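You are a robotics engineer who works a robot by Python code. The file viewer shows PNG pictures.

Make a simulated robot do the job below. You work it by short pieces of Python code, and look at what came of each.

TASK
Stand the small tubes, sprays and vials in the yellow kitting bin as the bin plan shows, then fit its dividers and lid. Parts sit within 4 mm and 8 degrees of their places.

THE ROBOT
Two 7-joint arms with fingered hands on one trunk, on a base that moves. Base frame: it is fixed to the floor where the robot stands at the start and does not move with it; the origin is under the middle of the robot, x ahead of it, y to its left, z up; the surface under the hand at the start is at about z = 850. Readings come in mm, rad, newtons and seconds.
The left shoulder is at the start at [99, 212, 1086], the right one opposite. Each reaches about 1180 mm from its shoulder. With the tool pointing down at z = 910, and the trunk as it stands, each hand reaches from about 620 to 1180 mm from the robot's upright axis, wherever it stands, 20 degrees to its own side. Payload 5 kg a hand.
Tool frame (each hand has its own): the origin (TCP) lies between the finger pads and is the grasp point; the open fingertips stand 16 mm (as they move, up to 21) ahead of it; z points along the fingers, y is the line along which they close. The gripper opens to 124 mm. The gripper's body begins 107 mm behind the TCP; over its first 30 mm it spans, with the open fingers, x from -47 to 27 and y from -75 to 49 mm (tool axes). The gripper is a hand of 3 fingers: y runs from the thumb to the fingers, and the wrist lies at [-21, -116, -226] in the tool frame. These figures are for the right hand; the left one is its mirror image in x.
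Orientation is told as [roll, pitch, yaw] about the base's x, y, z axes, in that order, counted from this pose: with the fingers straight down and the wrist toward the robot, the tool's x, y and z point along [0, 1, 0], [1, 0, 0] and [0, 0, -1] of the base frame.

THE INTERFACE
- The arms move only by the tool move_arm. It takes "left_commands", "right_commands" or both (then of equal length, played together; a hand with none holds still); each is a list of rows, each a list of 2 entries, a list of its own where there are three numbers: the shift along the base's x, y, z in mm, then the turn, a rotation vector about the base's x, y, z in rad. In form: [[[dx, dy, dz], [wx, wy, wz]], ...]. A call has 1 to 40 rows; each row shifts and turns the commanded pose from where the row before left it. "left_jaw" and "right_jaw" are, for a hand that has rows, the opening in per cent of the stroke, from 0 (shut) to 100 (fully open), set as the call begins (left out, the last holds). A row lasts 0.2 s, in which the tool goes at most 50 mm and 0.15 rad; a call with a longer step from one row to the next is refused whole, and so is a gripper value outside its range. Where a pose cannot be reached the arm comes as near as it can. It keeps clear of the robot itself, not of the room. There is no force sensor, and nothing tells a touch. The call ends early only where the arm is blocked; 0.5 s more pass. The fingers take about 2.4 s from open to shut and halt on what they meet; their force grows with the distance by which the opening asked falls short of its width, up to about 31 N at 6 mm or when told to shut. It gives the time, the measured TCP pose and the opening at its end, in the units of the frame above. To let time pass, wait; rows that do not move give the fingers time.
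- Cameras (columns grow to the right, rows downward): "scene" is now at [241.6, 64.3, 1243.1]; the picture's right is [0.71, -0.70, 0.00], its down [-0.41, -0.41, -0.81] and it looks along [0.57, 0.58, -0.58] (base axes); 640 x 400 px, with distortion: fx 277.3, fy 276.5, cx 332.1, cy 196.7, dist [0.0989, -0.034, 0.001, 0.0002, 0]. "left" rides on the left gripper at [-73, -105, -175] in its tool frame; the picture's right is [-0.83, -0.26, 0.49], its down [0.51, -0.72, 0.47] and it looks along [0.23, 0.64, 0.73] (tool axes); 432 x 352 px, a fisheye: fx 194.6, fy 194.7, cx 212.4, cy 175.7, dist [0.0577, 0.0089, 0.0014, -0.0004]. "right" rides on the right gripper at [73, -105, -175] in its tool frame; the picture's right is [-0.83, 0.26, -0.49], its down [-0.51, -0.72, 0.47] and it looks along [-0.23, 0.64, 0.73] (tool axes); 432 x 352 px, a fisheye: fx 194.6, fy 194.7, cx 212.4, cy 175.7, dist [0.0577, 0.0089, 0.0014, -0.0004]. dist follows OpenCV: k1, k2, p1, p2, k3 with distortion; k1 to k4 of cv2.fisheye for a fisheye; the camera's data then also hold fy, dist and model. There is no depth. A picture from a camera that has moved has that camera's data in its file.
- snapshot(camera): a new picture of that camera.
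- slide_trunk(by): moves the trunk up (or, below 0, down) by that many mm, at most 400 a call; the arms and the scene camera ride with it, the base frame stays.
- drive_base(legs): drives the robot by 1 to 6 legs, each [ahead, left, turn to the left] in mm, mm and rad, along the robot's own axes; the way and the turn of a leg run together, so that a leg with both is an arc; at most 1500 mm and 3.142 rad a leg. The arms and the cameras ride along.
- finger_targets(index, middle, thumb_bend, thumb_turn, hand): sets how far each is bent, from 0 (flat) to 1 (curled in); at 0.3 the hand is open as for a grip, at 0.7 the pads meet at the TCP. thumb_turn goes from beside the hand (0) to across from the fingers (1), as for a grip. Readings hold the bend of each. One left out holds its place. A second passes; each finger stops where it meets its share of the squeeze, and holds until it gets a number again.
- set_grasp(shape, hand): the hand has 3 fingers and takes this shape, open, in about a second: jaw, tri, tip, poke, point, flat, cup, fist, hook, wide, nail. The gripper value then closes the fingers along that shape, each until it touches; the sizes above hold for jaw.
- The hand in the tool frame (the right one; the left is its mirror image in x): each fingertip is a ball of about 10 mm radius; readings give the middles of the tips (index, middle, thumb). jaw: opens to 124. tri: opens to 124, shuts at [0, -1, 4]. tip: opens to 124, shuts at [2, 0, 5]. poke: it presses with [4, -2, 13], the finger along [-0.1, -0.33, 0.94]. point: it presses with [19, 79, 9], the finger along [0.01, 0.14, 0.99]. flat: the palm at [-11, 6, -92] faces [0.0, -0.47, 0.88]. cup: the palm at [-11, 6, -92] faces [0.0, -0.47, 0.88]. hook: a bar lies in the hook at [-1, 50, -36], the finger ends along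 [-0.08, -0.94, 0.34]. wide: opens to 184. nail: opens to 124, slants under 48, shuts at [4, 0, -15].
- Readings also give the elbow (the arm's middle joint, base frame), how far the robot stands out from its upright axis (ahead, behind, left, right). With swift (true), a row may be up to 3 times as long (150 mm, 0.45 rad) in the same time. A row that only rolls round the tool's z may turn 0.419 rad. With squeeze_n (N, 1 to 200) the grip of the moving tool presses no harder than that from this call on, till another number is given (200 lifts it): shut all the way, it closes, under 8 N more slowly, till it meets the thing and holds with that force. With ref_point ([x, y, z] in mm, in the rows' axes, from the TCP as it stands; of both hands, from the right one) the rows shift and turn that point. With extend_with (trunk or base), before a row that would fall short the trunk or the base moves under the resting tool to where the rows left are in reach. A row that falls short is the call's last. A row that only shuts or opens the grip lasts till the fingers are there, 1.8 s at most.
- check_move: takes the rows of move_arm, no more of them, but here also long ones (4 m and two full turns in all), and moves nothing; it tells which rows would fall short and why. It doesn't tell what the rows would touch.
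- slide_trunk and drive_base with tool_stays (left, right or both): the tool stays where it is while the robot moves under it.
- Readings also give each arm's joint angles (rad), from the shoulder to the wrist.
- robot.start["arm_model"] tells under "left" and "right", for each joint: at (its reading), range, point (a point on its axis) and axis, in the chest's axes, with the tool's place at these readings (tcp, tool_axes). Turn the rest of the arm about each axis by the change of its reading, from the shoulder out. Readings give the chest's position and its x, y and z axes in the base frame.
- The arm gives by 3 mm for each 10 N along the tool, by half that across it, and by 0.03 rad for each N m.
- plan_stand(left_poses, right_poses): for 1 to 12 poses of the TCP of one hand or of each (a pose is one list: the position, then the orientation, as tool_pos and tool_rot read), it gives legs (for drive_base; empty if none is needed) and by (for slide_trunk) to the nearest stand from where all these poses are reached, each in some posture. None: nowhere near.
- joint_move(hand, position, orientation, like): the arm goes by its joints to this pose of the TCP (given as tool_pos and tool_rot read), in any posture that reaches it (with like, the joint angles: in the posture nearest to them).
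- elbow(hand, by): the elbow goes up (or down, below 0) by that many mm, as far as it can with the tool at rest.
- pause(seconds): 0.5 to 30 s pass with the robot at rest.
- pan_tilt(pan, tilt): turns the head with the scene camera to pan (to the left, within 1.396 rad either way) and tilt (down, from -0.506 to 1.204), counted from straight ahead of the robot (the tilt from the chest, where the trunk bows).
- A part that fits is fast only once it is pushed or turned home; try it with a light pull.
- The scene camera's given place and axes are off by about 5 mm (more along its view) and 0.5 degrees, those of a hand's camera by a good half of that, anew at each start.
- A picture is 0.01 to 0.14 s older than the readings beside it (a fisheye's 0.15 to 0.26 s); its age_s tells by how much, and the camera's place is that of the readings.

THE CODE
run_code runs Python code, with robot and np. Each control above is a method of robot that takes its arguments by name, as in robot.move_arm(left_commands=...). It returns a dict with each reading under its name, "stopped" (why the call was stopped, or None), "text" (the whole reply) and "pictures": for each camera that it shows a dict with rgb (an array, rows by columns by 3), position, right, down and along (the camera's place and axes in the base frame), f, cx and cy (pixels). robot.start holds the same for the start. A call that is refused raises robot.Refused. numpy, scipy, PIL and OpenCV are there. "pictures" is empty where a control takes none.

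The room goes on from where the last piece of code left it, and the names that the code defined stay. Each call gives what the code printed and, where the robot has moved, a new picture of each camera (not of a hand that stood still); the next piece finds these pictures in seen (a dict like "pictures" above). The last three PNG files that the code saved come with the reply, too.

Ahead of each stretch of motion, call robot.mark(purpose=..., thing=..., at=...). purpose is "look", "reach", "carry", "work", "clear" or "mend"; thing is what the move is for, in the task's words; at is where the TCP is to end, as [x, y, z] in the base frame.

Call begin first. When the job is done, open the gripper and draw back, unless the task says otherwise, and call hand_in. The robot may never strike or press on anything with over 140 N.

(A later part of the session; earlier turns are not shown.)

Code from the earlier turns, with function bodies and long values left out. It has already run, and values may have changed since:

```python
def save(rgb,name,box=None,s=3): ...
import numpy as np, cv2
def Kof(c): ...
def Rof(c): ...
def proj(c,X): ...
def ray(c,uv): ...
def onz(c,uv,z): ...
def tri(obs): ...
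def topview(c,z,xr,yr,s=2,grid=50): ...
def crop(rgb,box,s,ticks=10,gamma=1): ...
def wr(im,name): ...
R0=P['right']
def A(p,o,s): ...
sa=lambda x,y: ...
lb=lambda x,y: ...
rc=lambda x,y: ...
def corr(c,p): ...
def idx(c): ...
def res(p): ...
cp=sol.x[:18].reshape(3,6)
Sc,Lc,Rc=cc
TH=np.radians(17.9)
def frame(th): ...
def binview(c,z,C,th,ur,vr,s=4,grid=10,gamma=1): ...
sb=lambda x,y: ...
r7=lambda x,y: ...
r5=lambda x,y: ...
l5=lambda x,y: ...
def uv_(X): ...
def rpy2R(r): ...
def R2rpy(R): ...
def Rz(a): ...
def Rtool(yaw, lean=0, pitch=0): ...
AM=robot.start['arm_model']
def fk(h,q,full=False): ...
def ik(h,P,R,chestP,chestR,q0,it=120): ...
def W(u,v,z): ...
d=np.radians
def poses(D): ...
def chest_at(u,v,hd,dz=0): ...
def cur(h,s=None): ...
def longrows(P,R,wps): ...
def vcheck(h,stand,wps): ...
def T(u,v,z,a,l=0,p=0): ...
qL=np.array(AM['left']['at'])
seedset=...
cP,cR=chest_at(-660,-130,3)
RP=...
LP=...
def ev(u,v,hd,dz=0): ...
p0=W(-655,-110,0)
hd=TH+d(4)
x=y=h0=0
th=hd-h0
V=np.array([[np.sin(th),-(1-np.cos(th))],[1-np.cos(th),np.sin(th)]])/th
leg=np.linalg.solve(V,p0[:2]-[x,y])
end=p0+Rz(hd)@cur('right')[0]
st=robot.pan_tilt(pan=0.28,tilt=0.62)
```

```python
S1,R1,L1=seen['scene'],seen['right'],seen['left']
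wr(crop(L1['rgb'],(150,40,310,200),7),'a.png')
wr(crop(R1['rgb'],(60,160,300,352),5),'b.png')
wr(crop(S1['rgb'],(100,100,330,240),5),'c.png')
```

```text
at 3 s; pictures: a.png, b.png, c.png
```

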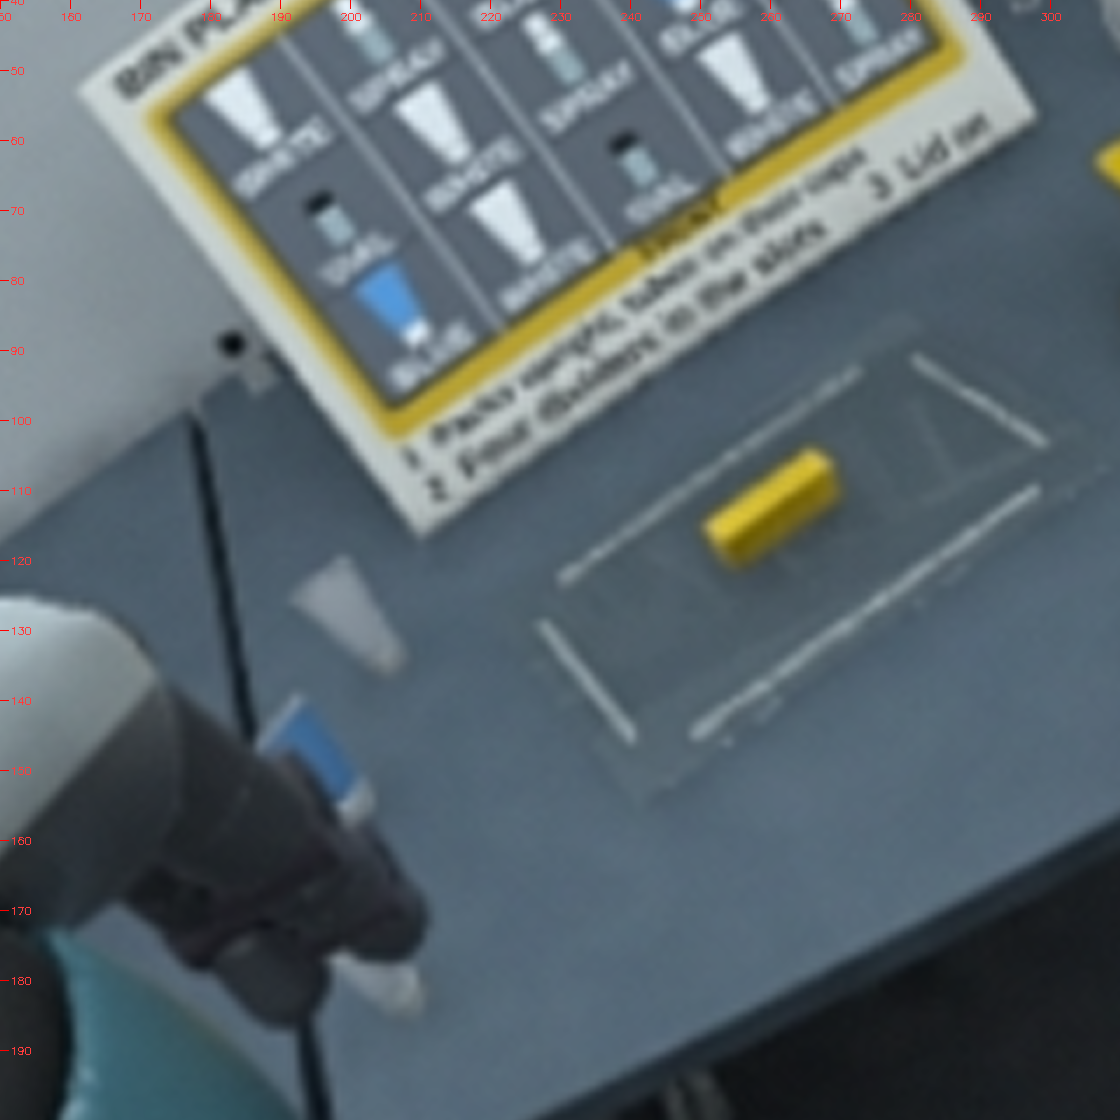

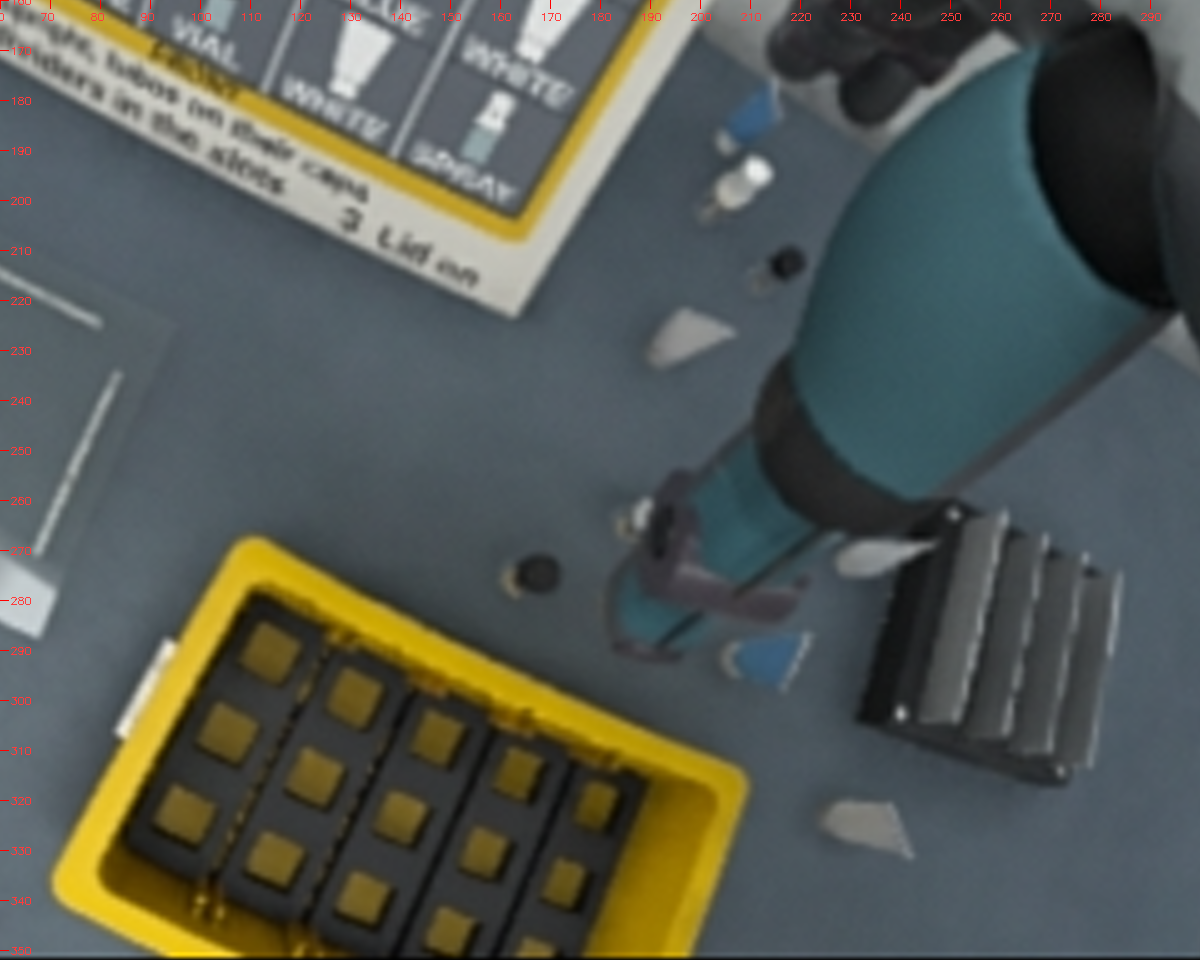

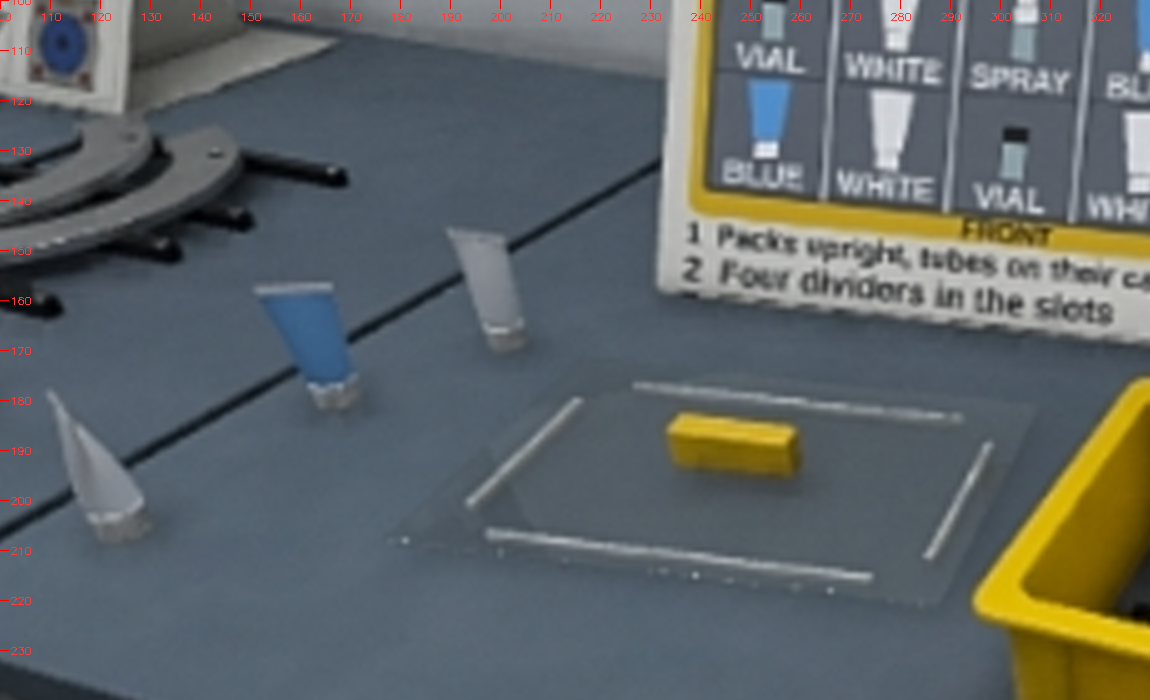

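```python
L1c=corr(L1,cp[1]); R1c=corr(R1,cp[2]); S1c=corr(S1,cp[0])
X=onz(L1c,(183.1,89.1),889); print('vial3',X,uv_(X))
X=onz(L1c,(187.2,94.8),851); print('vial3 base',X,uv_(X))
X,e=tri([(Sc,(234.0,44.4)),(L1c,(161.0,53.0)),(R1c,(63.5,45.0))]);print('signTL',X,uv_(X),e)
X,e=tri([(Sc,(369.2,53)),(R1c,(221,129))]);print('signTR',X,uv_(X),e)
X,e=tri([(Sc,(224.2,144.4)),(L1c,(210,117))]);print('signFL',X,uv_(X),e)
print('signFR',uv_([760.8,529,852]),'BR',uv_([932.2,614.1,850]))
X=onz(L1c,(177.5,98.5),850); print('table back edge at seam',X,uv_(X))
wr(crop(R1['rgb'],(0,20,130,200),6),'a.png')
wr(crop(L1['rgb'],(170,75,205,110),20,ticks=5,gamma=.8),'b.png')
```

```text
vial3 [ 804.38 1047.12  889.  ] [460.55 539.69 889.  ]
vial3 base [ 806.02 1049.93  851.  ] [462.97 541.86 851.  ]
signTL [ 713.52  975.2  1110.95] [ 351.98  499.18 1110.95] [0.5201805614644264, 0.6098840944689589, 0.8354211769478577]
signTR [ 900.72  598.44 1111.45] [ 414.32   83.12 1111.45] [0.5055906991978572, 0.5399073980427732]
signFL [574.18 904.95 850.32] [197.8  475.15 850.32] [0.4334105421054036, 0.37146429290164085]
signFR [259.83  60.05 852.  ] BR [449.09  88.34 850.  ]
table back edge at seam [ 817.53 1112.64  850.  ] [493.2  597.99 850.  ]
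at 3 s; pictures: a.png, b.png
```

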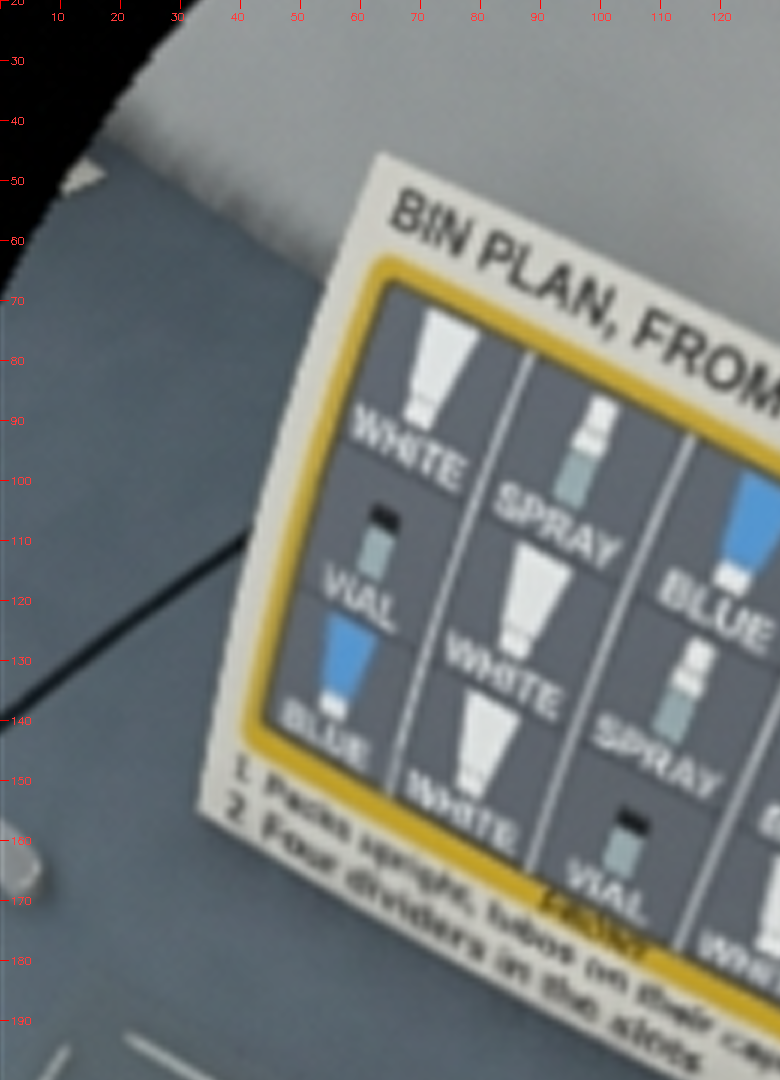

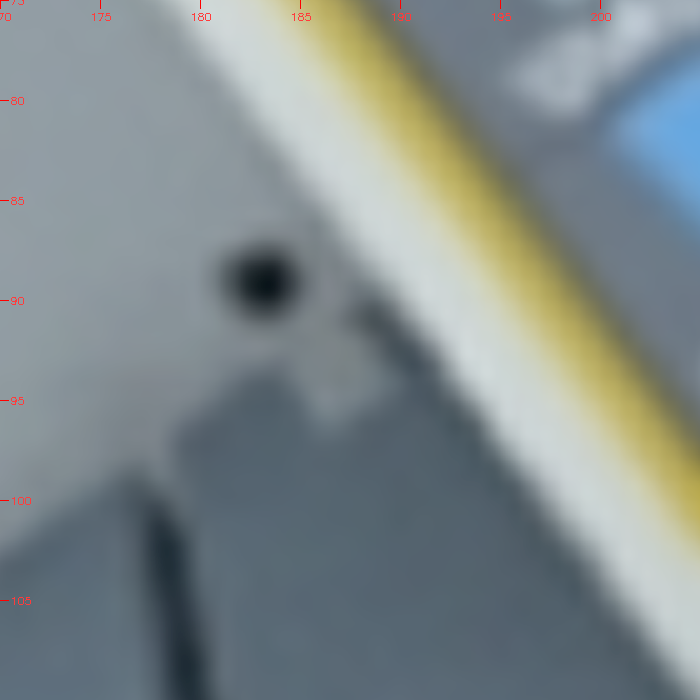

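```python
def chest(s=None):
    s=s or st
    return np.array(s['chest position']),np.array(s['chest axes']).T
cP,cR=chest()
Pt,Rt=T(139,-10,1020,90)
q0=np.array(st['right_joint angles'])
q1,ep,er,mg,pts=ik('right',Pt,Rt,cP,cR,[2.1,0.5,-1.2,1.5,1.6,-1.3,-0.5],20)
print(q1,ep,er,uv_(pts[:,3]))
for q1_ in (q1,):
  for t in np.linspace(0,1,11):
    q=q0+(q1_-q0)*t; p,Q=fk('right',q); p=cP+cR@p; Q=cR@Q
    print(round(t,1),uv_(p).round(),uv_(p+Q@[0,80,5]).round(),uv_(p+Q@[0,-80,5]).round())
```

```text
[ 2.15  0.43 -1.14  1.42  1.78 -1.41 -0.51] 4.138263357890832e-13 2.657492765046314e-16 [ -83.64 -455.56 1078.05]
0.0 [ 159.   53. 1192.] [ 239.   58. 1187.] [  80.   47. 1187.]
0.1 [ 101.  149. 1194.] [ 176.  168. 1172.] [  24.  134. 1207.]
0.2 [  52.  214. 1257.] [ 116.  246. 1221.] [ -17.  189. 1289.]
0.3 [  48.  233. 1354.] [  96.  279. 1309.] [  -5.  196. 1401.]
0.4 [ 103.  209. 1437.] [ 132.  267. 1391.] [  71.  158. 1490.]
0.5 [ 199.  157. 1464.] [ 211.  226. 1425.] [ 189.   93. 1510.]
0.6 [ 295.  100. 1414.] [ 297.  176. 1390.] [ 301.   26. 1445.]
0.7 [ 350.   56. 1304.] [ 349.  135. 1294.] [ 360.  -23. 1315.]
0.8 [ 335.   30. 1173.] [ 338.  110. 1172.] [ 342.  -50. 1170.]
0.9 [ 256.   14. 1068.] [ 260.   94. 1068.] [ 256.  -66. 1060.]
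1.0 [ 139.  -10. 1020.] [ 139.   70. 1015.] [ 139.  -90. 1015.]
at 3 s; pictures: none, as the robot has not moved
```

```python
fl=lambda a:[float(x) for x in a]
Pt,Rt=T(139,-10,1010,90)
robot.mark(purpose='reach',thing='vial',at=fl(Pt))
st=robot.set_grasp(shape='tip',hand='right'); print(st['right_fingertips'],st['right_bend'])
try:
    st=robot.joint_move(hand='right',position=fl(Pt),orientation=fl(R2rpy(Rt)),like=fl(q1)); print(st['text'])
except robot.Refused as e: print('refused',e)
```

```text
[[1.0, 70.4, 2.7], [-13.1, -3.9, -54.2], [0.8, -72.1, 2.3]] [0.31, 0.92, 0.3, 0.97]
time_s: 10.9
left_tool_pos: [96.4, 728.8, 1084.3]
left_tool_rot: [-0.001, 0.0, 0.384]
left_finger_gap: 123.9
left_shape: jaw
left_bend: [0.3, 0.3, 0.3, 0.97]
left_fingertips: [[-9.0, 71.1, 4.8], [16.2, 71.0, 5.2], [0.1, -72.4, 1.5]]
left_joint angles: [0.178, 1.175, 1.435, 2.286, 1.635, -1.916, 0.344]
left_elbow: [-273.6, 718.1, 949.0]
right_tool_pos: [667.0, 425.9, 1010.5]
right_tool_rot: [0.001, -0.003, 1.883]
right_finger_gap: 116.2
right_shape: tip
right_bend: [0.31, 0.93, 0.3, 0.97]
right_fingertips: [[1.0, 70.4, 2.7], [-12.6, -3.7, -56.7], [0.8, -72.1, 2.3]]
right_joint angles: [2.122, 0.436, -1.114, 1.431, 1.758, -1.414, -0.508]
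right_elbow: [593.0, -67.9, 1064.2]
trunk travel left (down, up): [-275.0, 288.0]
robot x, y, heading: [-58.6, 83.4, 0.391]
stands out: [869.0, 297.0, 742.0, 480.0]
chest position: [19.9, 117.1, 1098.1]
chest axes: [[0.7484, 0.3019, -0.5905], [-0.3741, 0.9274, -0.0001], [0.5476, 0.221, 0.807]]
head pan, tilt: [0.279, 0.62]
at 11 s; pictures: scene, right
```

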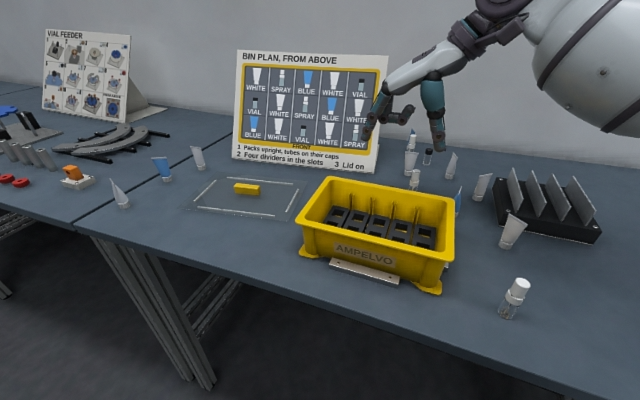

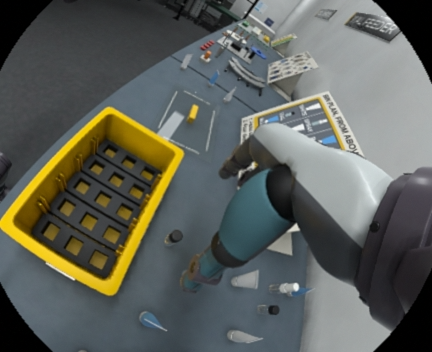

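```python
S2,R2=seen['scene'],seen['right']; st2=st
def camtool(c,s,h):
    P_,R_=cur(h,s); return R_.T@(c['position']-P_),Rof(c)@R_
print(camtool(R2,st,'right'),camtool(R0,robot.start,'right'))
a=robot.snapshot(camera='right'); print(a['pictures']['right']['position'],R2['position'],a.keys())
wr(crop(R2['rgb'],(0,95,200,305),5.5,gamma=.8),'a.png')
wr(crop(S2['rgb'],(350,30,490,170),7),'b.png')
```

```text
(array([  72.08, -106.36, -173.85]), array([[-0.83,  0.26, -0.49],
       [-0.51, -0.72,  0.47],
       [-0.23,  0.64,  0.73]])) (array([  72.83, -104.68, -173.18]), array([[-0.83,  0.26, -0.49],
       [-0.51, -0.72,  0.47],
       [-0.23,  0.64,  0.73]]))
[ 631.4  302.1 1184.1] [ 631.4  302.1 1184.1] dict_keys(['stopped', 'text', 'taken', 'pictures'])
at 13 s; pictures: a.png, b.png
```

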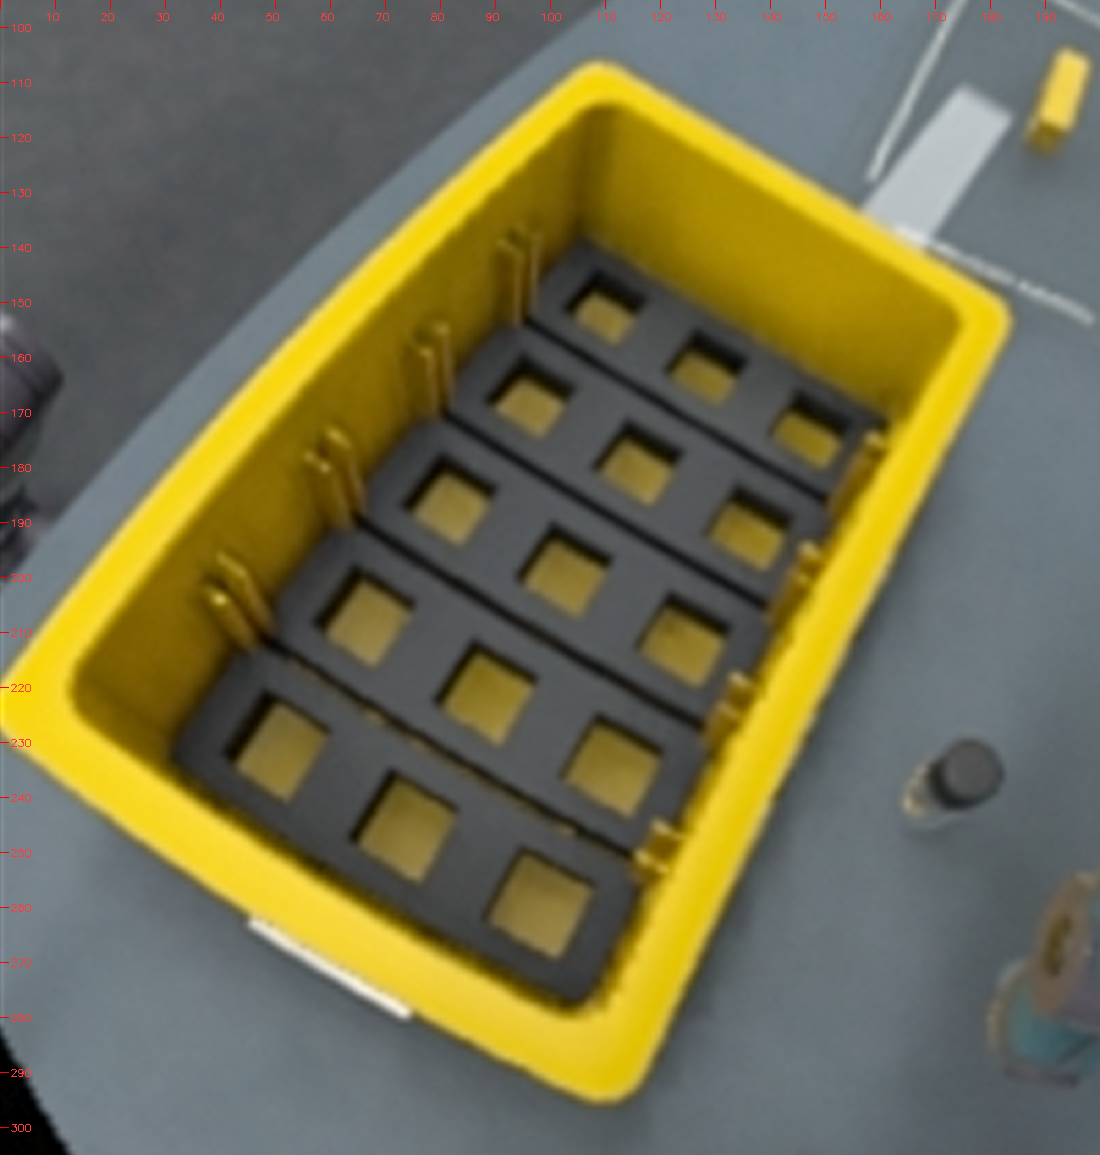

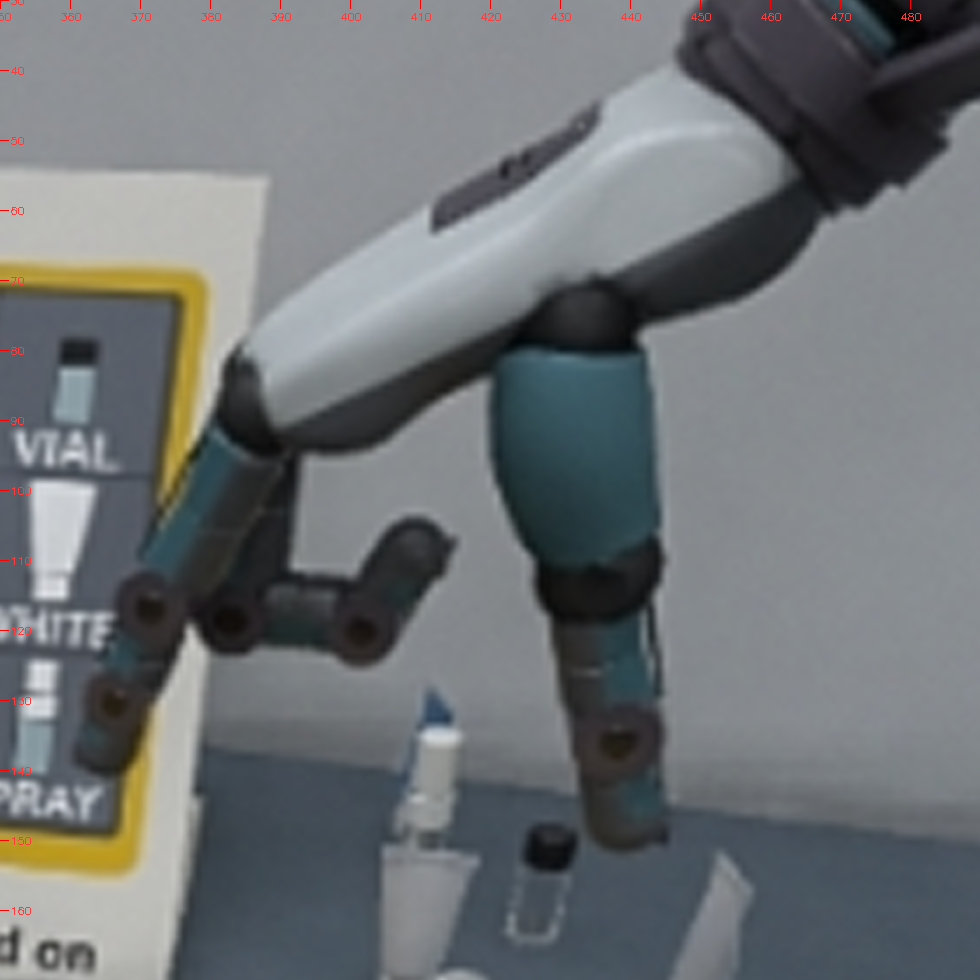

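```python
print(open('now.json').read()[:1500])
print(a['text'])
def planeview(c,O,ex,ey,xr,yr,s=4,grid=10,gamma=1):
    xs=np.arange(xr[0],xr[1],1/s); ys=np.arange(yr[0],yr[1],1/s)
    X_,Y_=np.meshgrid(xs,ys)
    X=O+X_[...,None]*ex+Y_[...,None]*ey
    uv=proj(c,X).astype(np.float32)
    im=cv2.remap(c['rgb'],uv[...,0],uv[...,1],cv2.INTER_CUBIC)
    if gamma!=1: im=(255*(im/255.)**gamma).astype(np.uint8)
    if grid:
        for y in range(int(np.ceil(yr[0]/grid)*grid),int(yr[1]),grid):
            r=int((y-yr[0])*s); cv2.putText(im,str(y),(2,r+4),0,0.35,(255,60,60),1)
            for x in range(int(np.ceil(xr[0]/grid)*grid),int(xr[1]),grid):
                q=int((x-xr[0])*s); im[r,q]=(255,0,0)
        for x in range(int(np.ceil(xr[0]/grid)*grid),int(xr[1]),grid):
            q=int((x-xr[0])*s); cv2.putText(im,str(x),(q-10,12),0,0.35,(255,60,60),1)
    return im
P_,R_=cur('right')
wr(planeview(corr(S2,cp[0]),P_+R_[:,0]*8,R_[:,1],R_[:,2],(-130,100),(-190,30),4,gamma=.7),'a.png')
```

```text
{"scene": "pics/013_scene", "right": "pics/013_right", "left": "pics/013_left"}
taken
at 13 s; pictures: a.png
```

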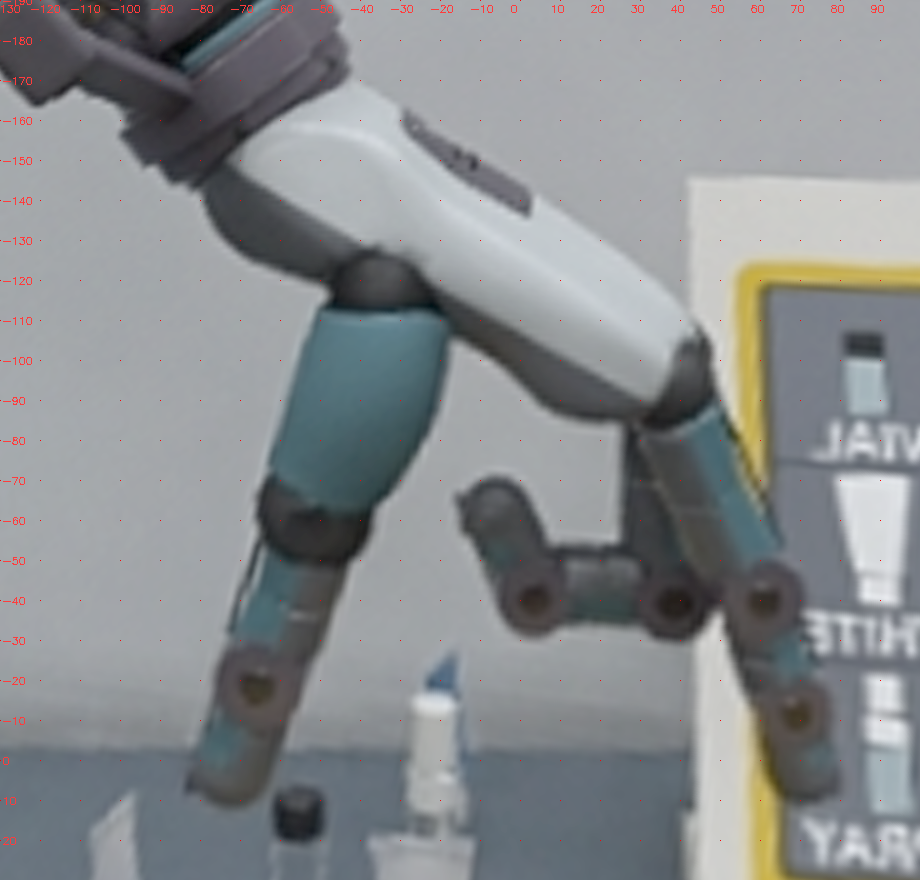

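```python
lib3=r'''
from scipy.special import ndtr
BN=['x','y','th','zf','zr','zb','pu','pv','hs','iu','iv','ou','ov','fu','fv','gap']
def binpix(c,b,pad=6):
    Fm=frame(b['th']); cs=np.array([[su*b['ou'],sv*b['ov'],z] for su in(-1,0,1) for sv in(-1,0,1) for z in (b['zr'],b['zf'])])
    uv=proj(c,cs@Fm+[b['x'],b['y'],0]); H,Wd=c['rgb'].shape[:2]
    x0,y0=np.maximum(uv.min(0)-pad,0).astype(int); x1,y1=np.minimum(uv.max(0)+pad,[Wd,H]).astype(int)
    xs,ys=np.meshgrid(np.arange(x0,x1),np.arange(y0,y1))
    pix=np.stack([xs,ys],-1).reshape(-1,2)
    vc=(ray(c,pix)@Rof(c).T).reshape(xs.shape+(3,))
    return (x0,y0,x1,y1),vc
def binmasks(c,vc,b,sg):
    Fm=frame(b['th']); v=vc@Rof(c)@Fm.T; o=Fm@(c['position']-[b['x'],b['y'],0])
    vz=np.minimum(v[...,2],-1e-3); au=v[...,0]/vz; av=v[...,1]/vz
    gu=np.hypot(*np.gradient(au))+1e-9; gv=np.hypot(*np.gradient(av))+1e-9
    def pl(z):
        t=z-o[2]; return o[0]+au*t,o[1]+av*t,gu*abs(t)*sg,gv*abs(t)*sg
    def bx(x,h,s): return ndtr((x+h)/s)-ndtr((x-h)/s)
    ur,vr,su,sv=pl(b['zr'])
    inner=bx(ur,b['iu'],su)*bx(vr,b['iv'],sv); outer=bx(ur,b['ou'],su)*bx(vr,b['ov'],sv)
    u,w,su,sv=pl(b['zf']); ub,wb,sub,svb=pl(b['zb'])
    foam=bx(u,b['fu'],su)*bx(w,b['fv'],sv)
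    iu=np.clip(np.round(u/b['pu']),-1,1)*b['pu']; iv=np.clip(np.round(w/b['pv']),-2,2)*b['pv']
    sk=bx(u-iu,b['hs'],su)*bx(w-iv,b['hs'],sv)
    def both(a,a2,h,s): return np.maximum(ndtr((np.minimum(a,a2)+h)/s)-ndtr((np.maximum(a,a2)-h)/s),0)
    flo=both(u-iu,ub-iu,b['hs'],su)*both(w-iv,wb-iv,b['hs'],sv)
    gv_=(np.clip(np.floor(w/b['pv']),-2,1)+.5)*b['pv']; gp=bx(w-gv_,b['gap'],sv)
    M=dict(rim=outer-inner,wall=inner*(1-foam),top=inner*foam*(1-sk-gp),gap=inner*foam*gp,sw=inner*(sk-flo),flo=inner*flo,out=1-outer)
    return M,(ur,vr,u,w)
def binfit_prep(c,b,sg,excl=None):
    box,vc=binpix(c,b); M,(ur,vr,u,w)=binmasks(c,vc,b,sg)
    img=c['rgb'][box[1]:box[3],box[0]:box[2]].astype(float)
    infoam=(abs(u)<b['fu']-5)&(abs(w)<b['fv']-5)&(abs(ur)<b['iu']-5)&(abs(vr)<b['iv']-5)
    # near rim edges (inner edge against foam, far outer edge against table)
    edge_in=(M['rim']>.02)&(M['rim']+M['top']>.9)&(M['out']<.01)&((abs(ur)<b['iu']-14)|(abs(vr)<b['iv']-14))&(abs(u)<b['fu']+4)&(abs(w)<b['fv']+4)
    ok=img.sum(-1)>3
    if excl is not None: ok&=~excl(box)
    return dict(box=box,vc=vc,img=img,m1=infoam&ok,m2=edge_in&ok,u=u/60,w=w/100,sg=sg)
def binfit_res(c,b,D,ret=False):
    M,_=binmasks(c,D['vc'],b,D['sg']); m=D['m1']
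    if m.sum()<60: return np.zeros(0)
    u,w=D['u'][m],D['w'][m]
    B=np.stack([M[k][m]*f for k in('top','flo') for f in(1,u,w,u*u,w*w)]+[M['sw'][m],M['gap'][m]],-1)
    Y=D['img'][m]; co=np.linalg.solve(B.T@B+1e-3*np.eye(B.shape[1]),B.T@Y); r=Y-B@co
    if ret: return m,B@co
    return r[:,[0,2]].ravel()
'''
open('lib3.py','w').write(lib3); exec(lib3)
b=dict(x=532.,y=392.,th=TH,zf=870.,zr=934.,zb=858.,pu=41.5,pv=43.7,hs=11.2,iu=68.,iv=112.5,ou=81.5,ov=125.5,fu=64.,fv=107.,gap=2.3)
def drawbin(c,b,box,s,gamma=.8,im=None):
    if im is None: im=crop(c['rgb'],box,s,gamma=gamma)
    Fm=frame(b['th'])
    def rect(u0,v0,hu,hv,z,col):
        t=np.linspace(-1,1,12); o=np.ones(12)
        q=np.r_[np.c_[t*hu,o*hv],np.c_[o*hu,-t*hv],np.c_[-t*hu,-o*hv],np.c_[-o*hu,t*hv]]+[u0,v0]
        X=np.c_[q,np.full(len(q),z)]@Fm+[b['x'],b['y'],0]
        cv2.polylines(im,[((proj(c,X)-box[:2])*s*16).astype(np.int32)],True,col,1,cv2.LINE_AA,4)
    for i in(-1,0,1):
        for j in range(-2,3): rect(i*b['pu'],j*b['pv'],b['hs'],b['hs'],b['zf'],(255,0,0))
    rect(0,0,b['iu'],b['iv'],b['zr'],(0,0,255)); rect(0,0,b['ou'],b['ov'],b['zr'],(0,0,255))
    return im
wr(drawbin(corr(R2,cp[2]),b,(0,95,200,305),5),'a.png')
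wr(drawbin(corr(R1,cp[2]),b,(60,255,220,352),6),'b.png')
wr(drawbin(corr(S1,cp[0]),b,(285,165,465,300),6),'c.png')
```

```text
at 13 s; pictures: a.png, b.png, c.png
```

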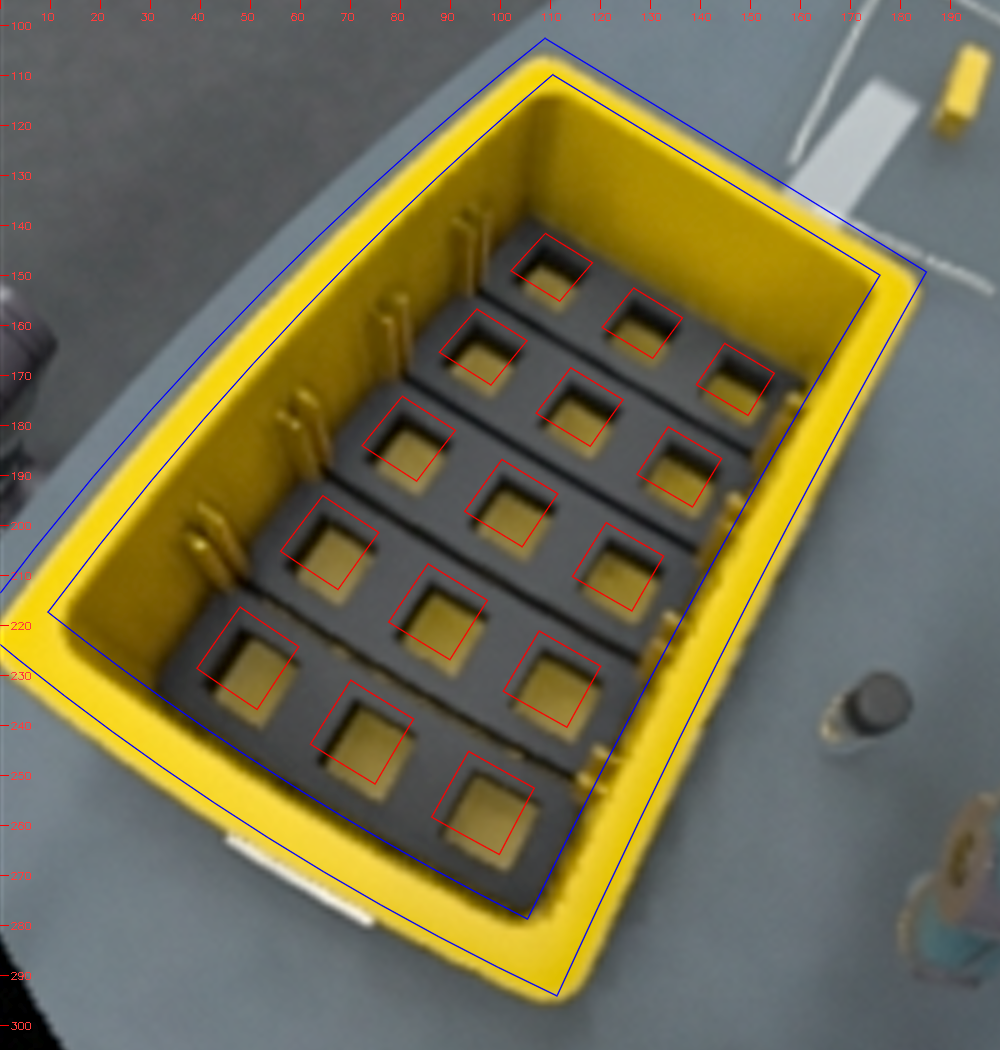

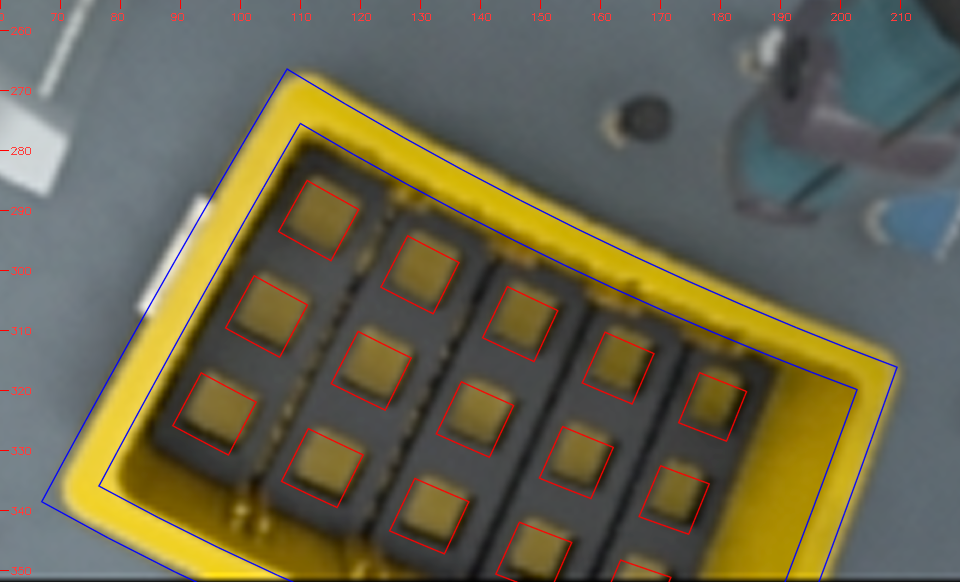

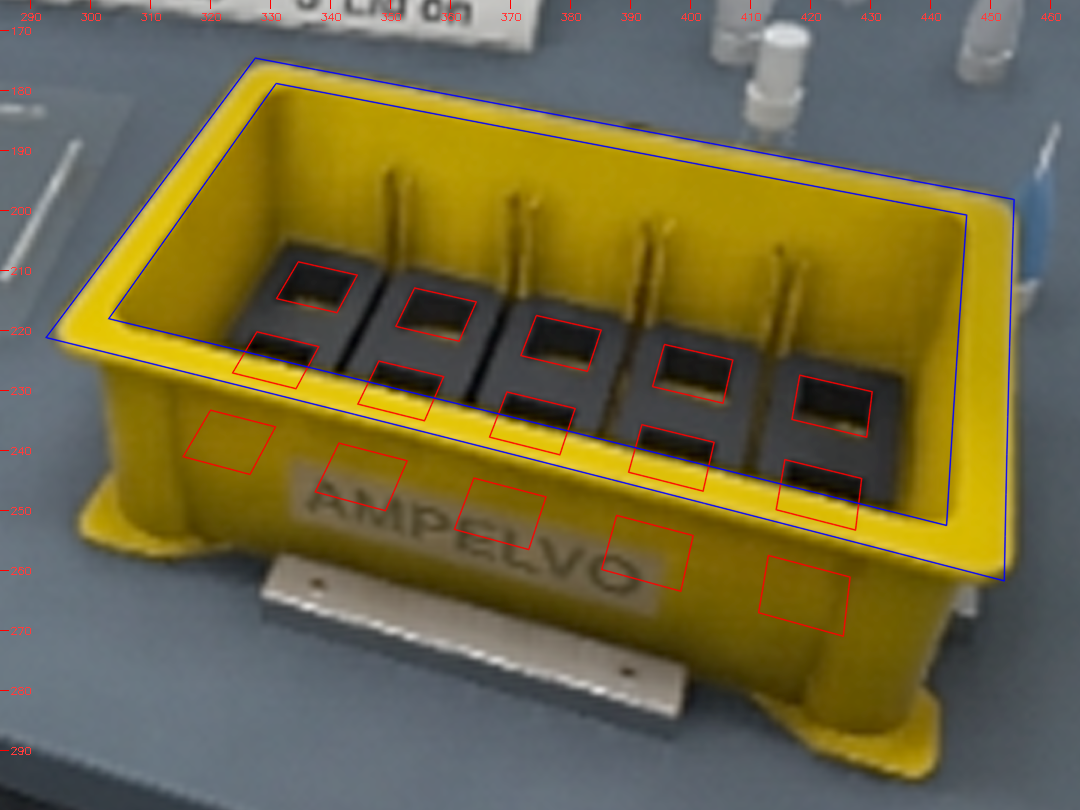

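```python
wr(crop(R2['rgb'],(130,240,330,352),6),'a.png')
wr(crop(S1['rgb'],(395,120,615,330),5),'b.png')
wr(crop(R2['rgb'],(145,40,345,180),6),'c.png')
```

```text
at 13 s; pictures: a.png, b.png, c.png
```

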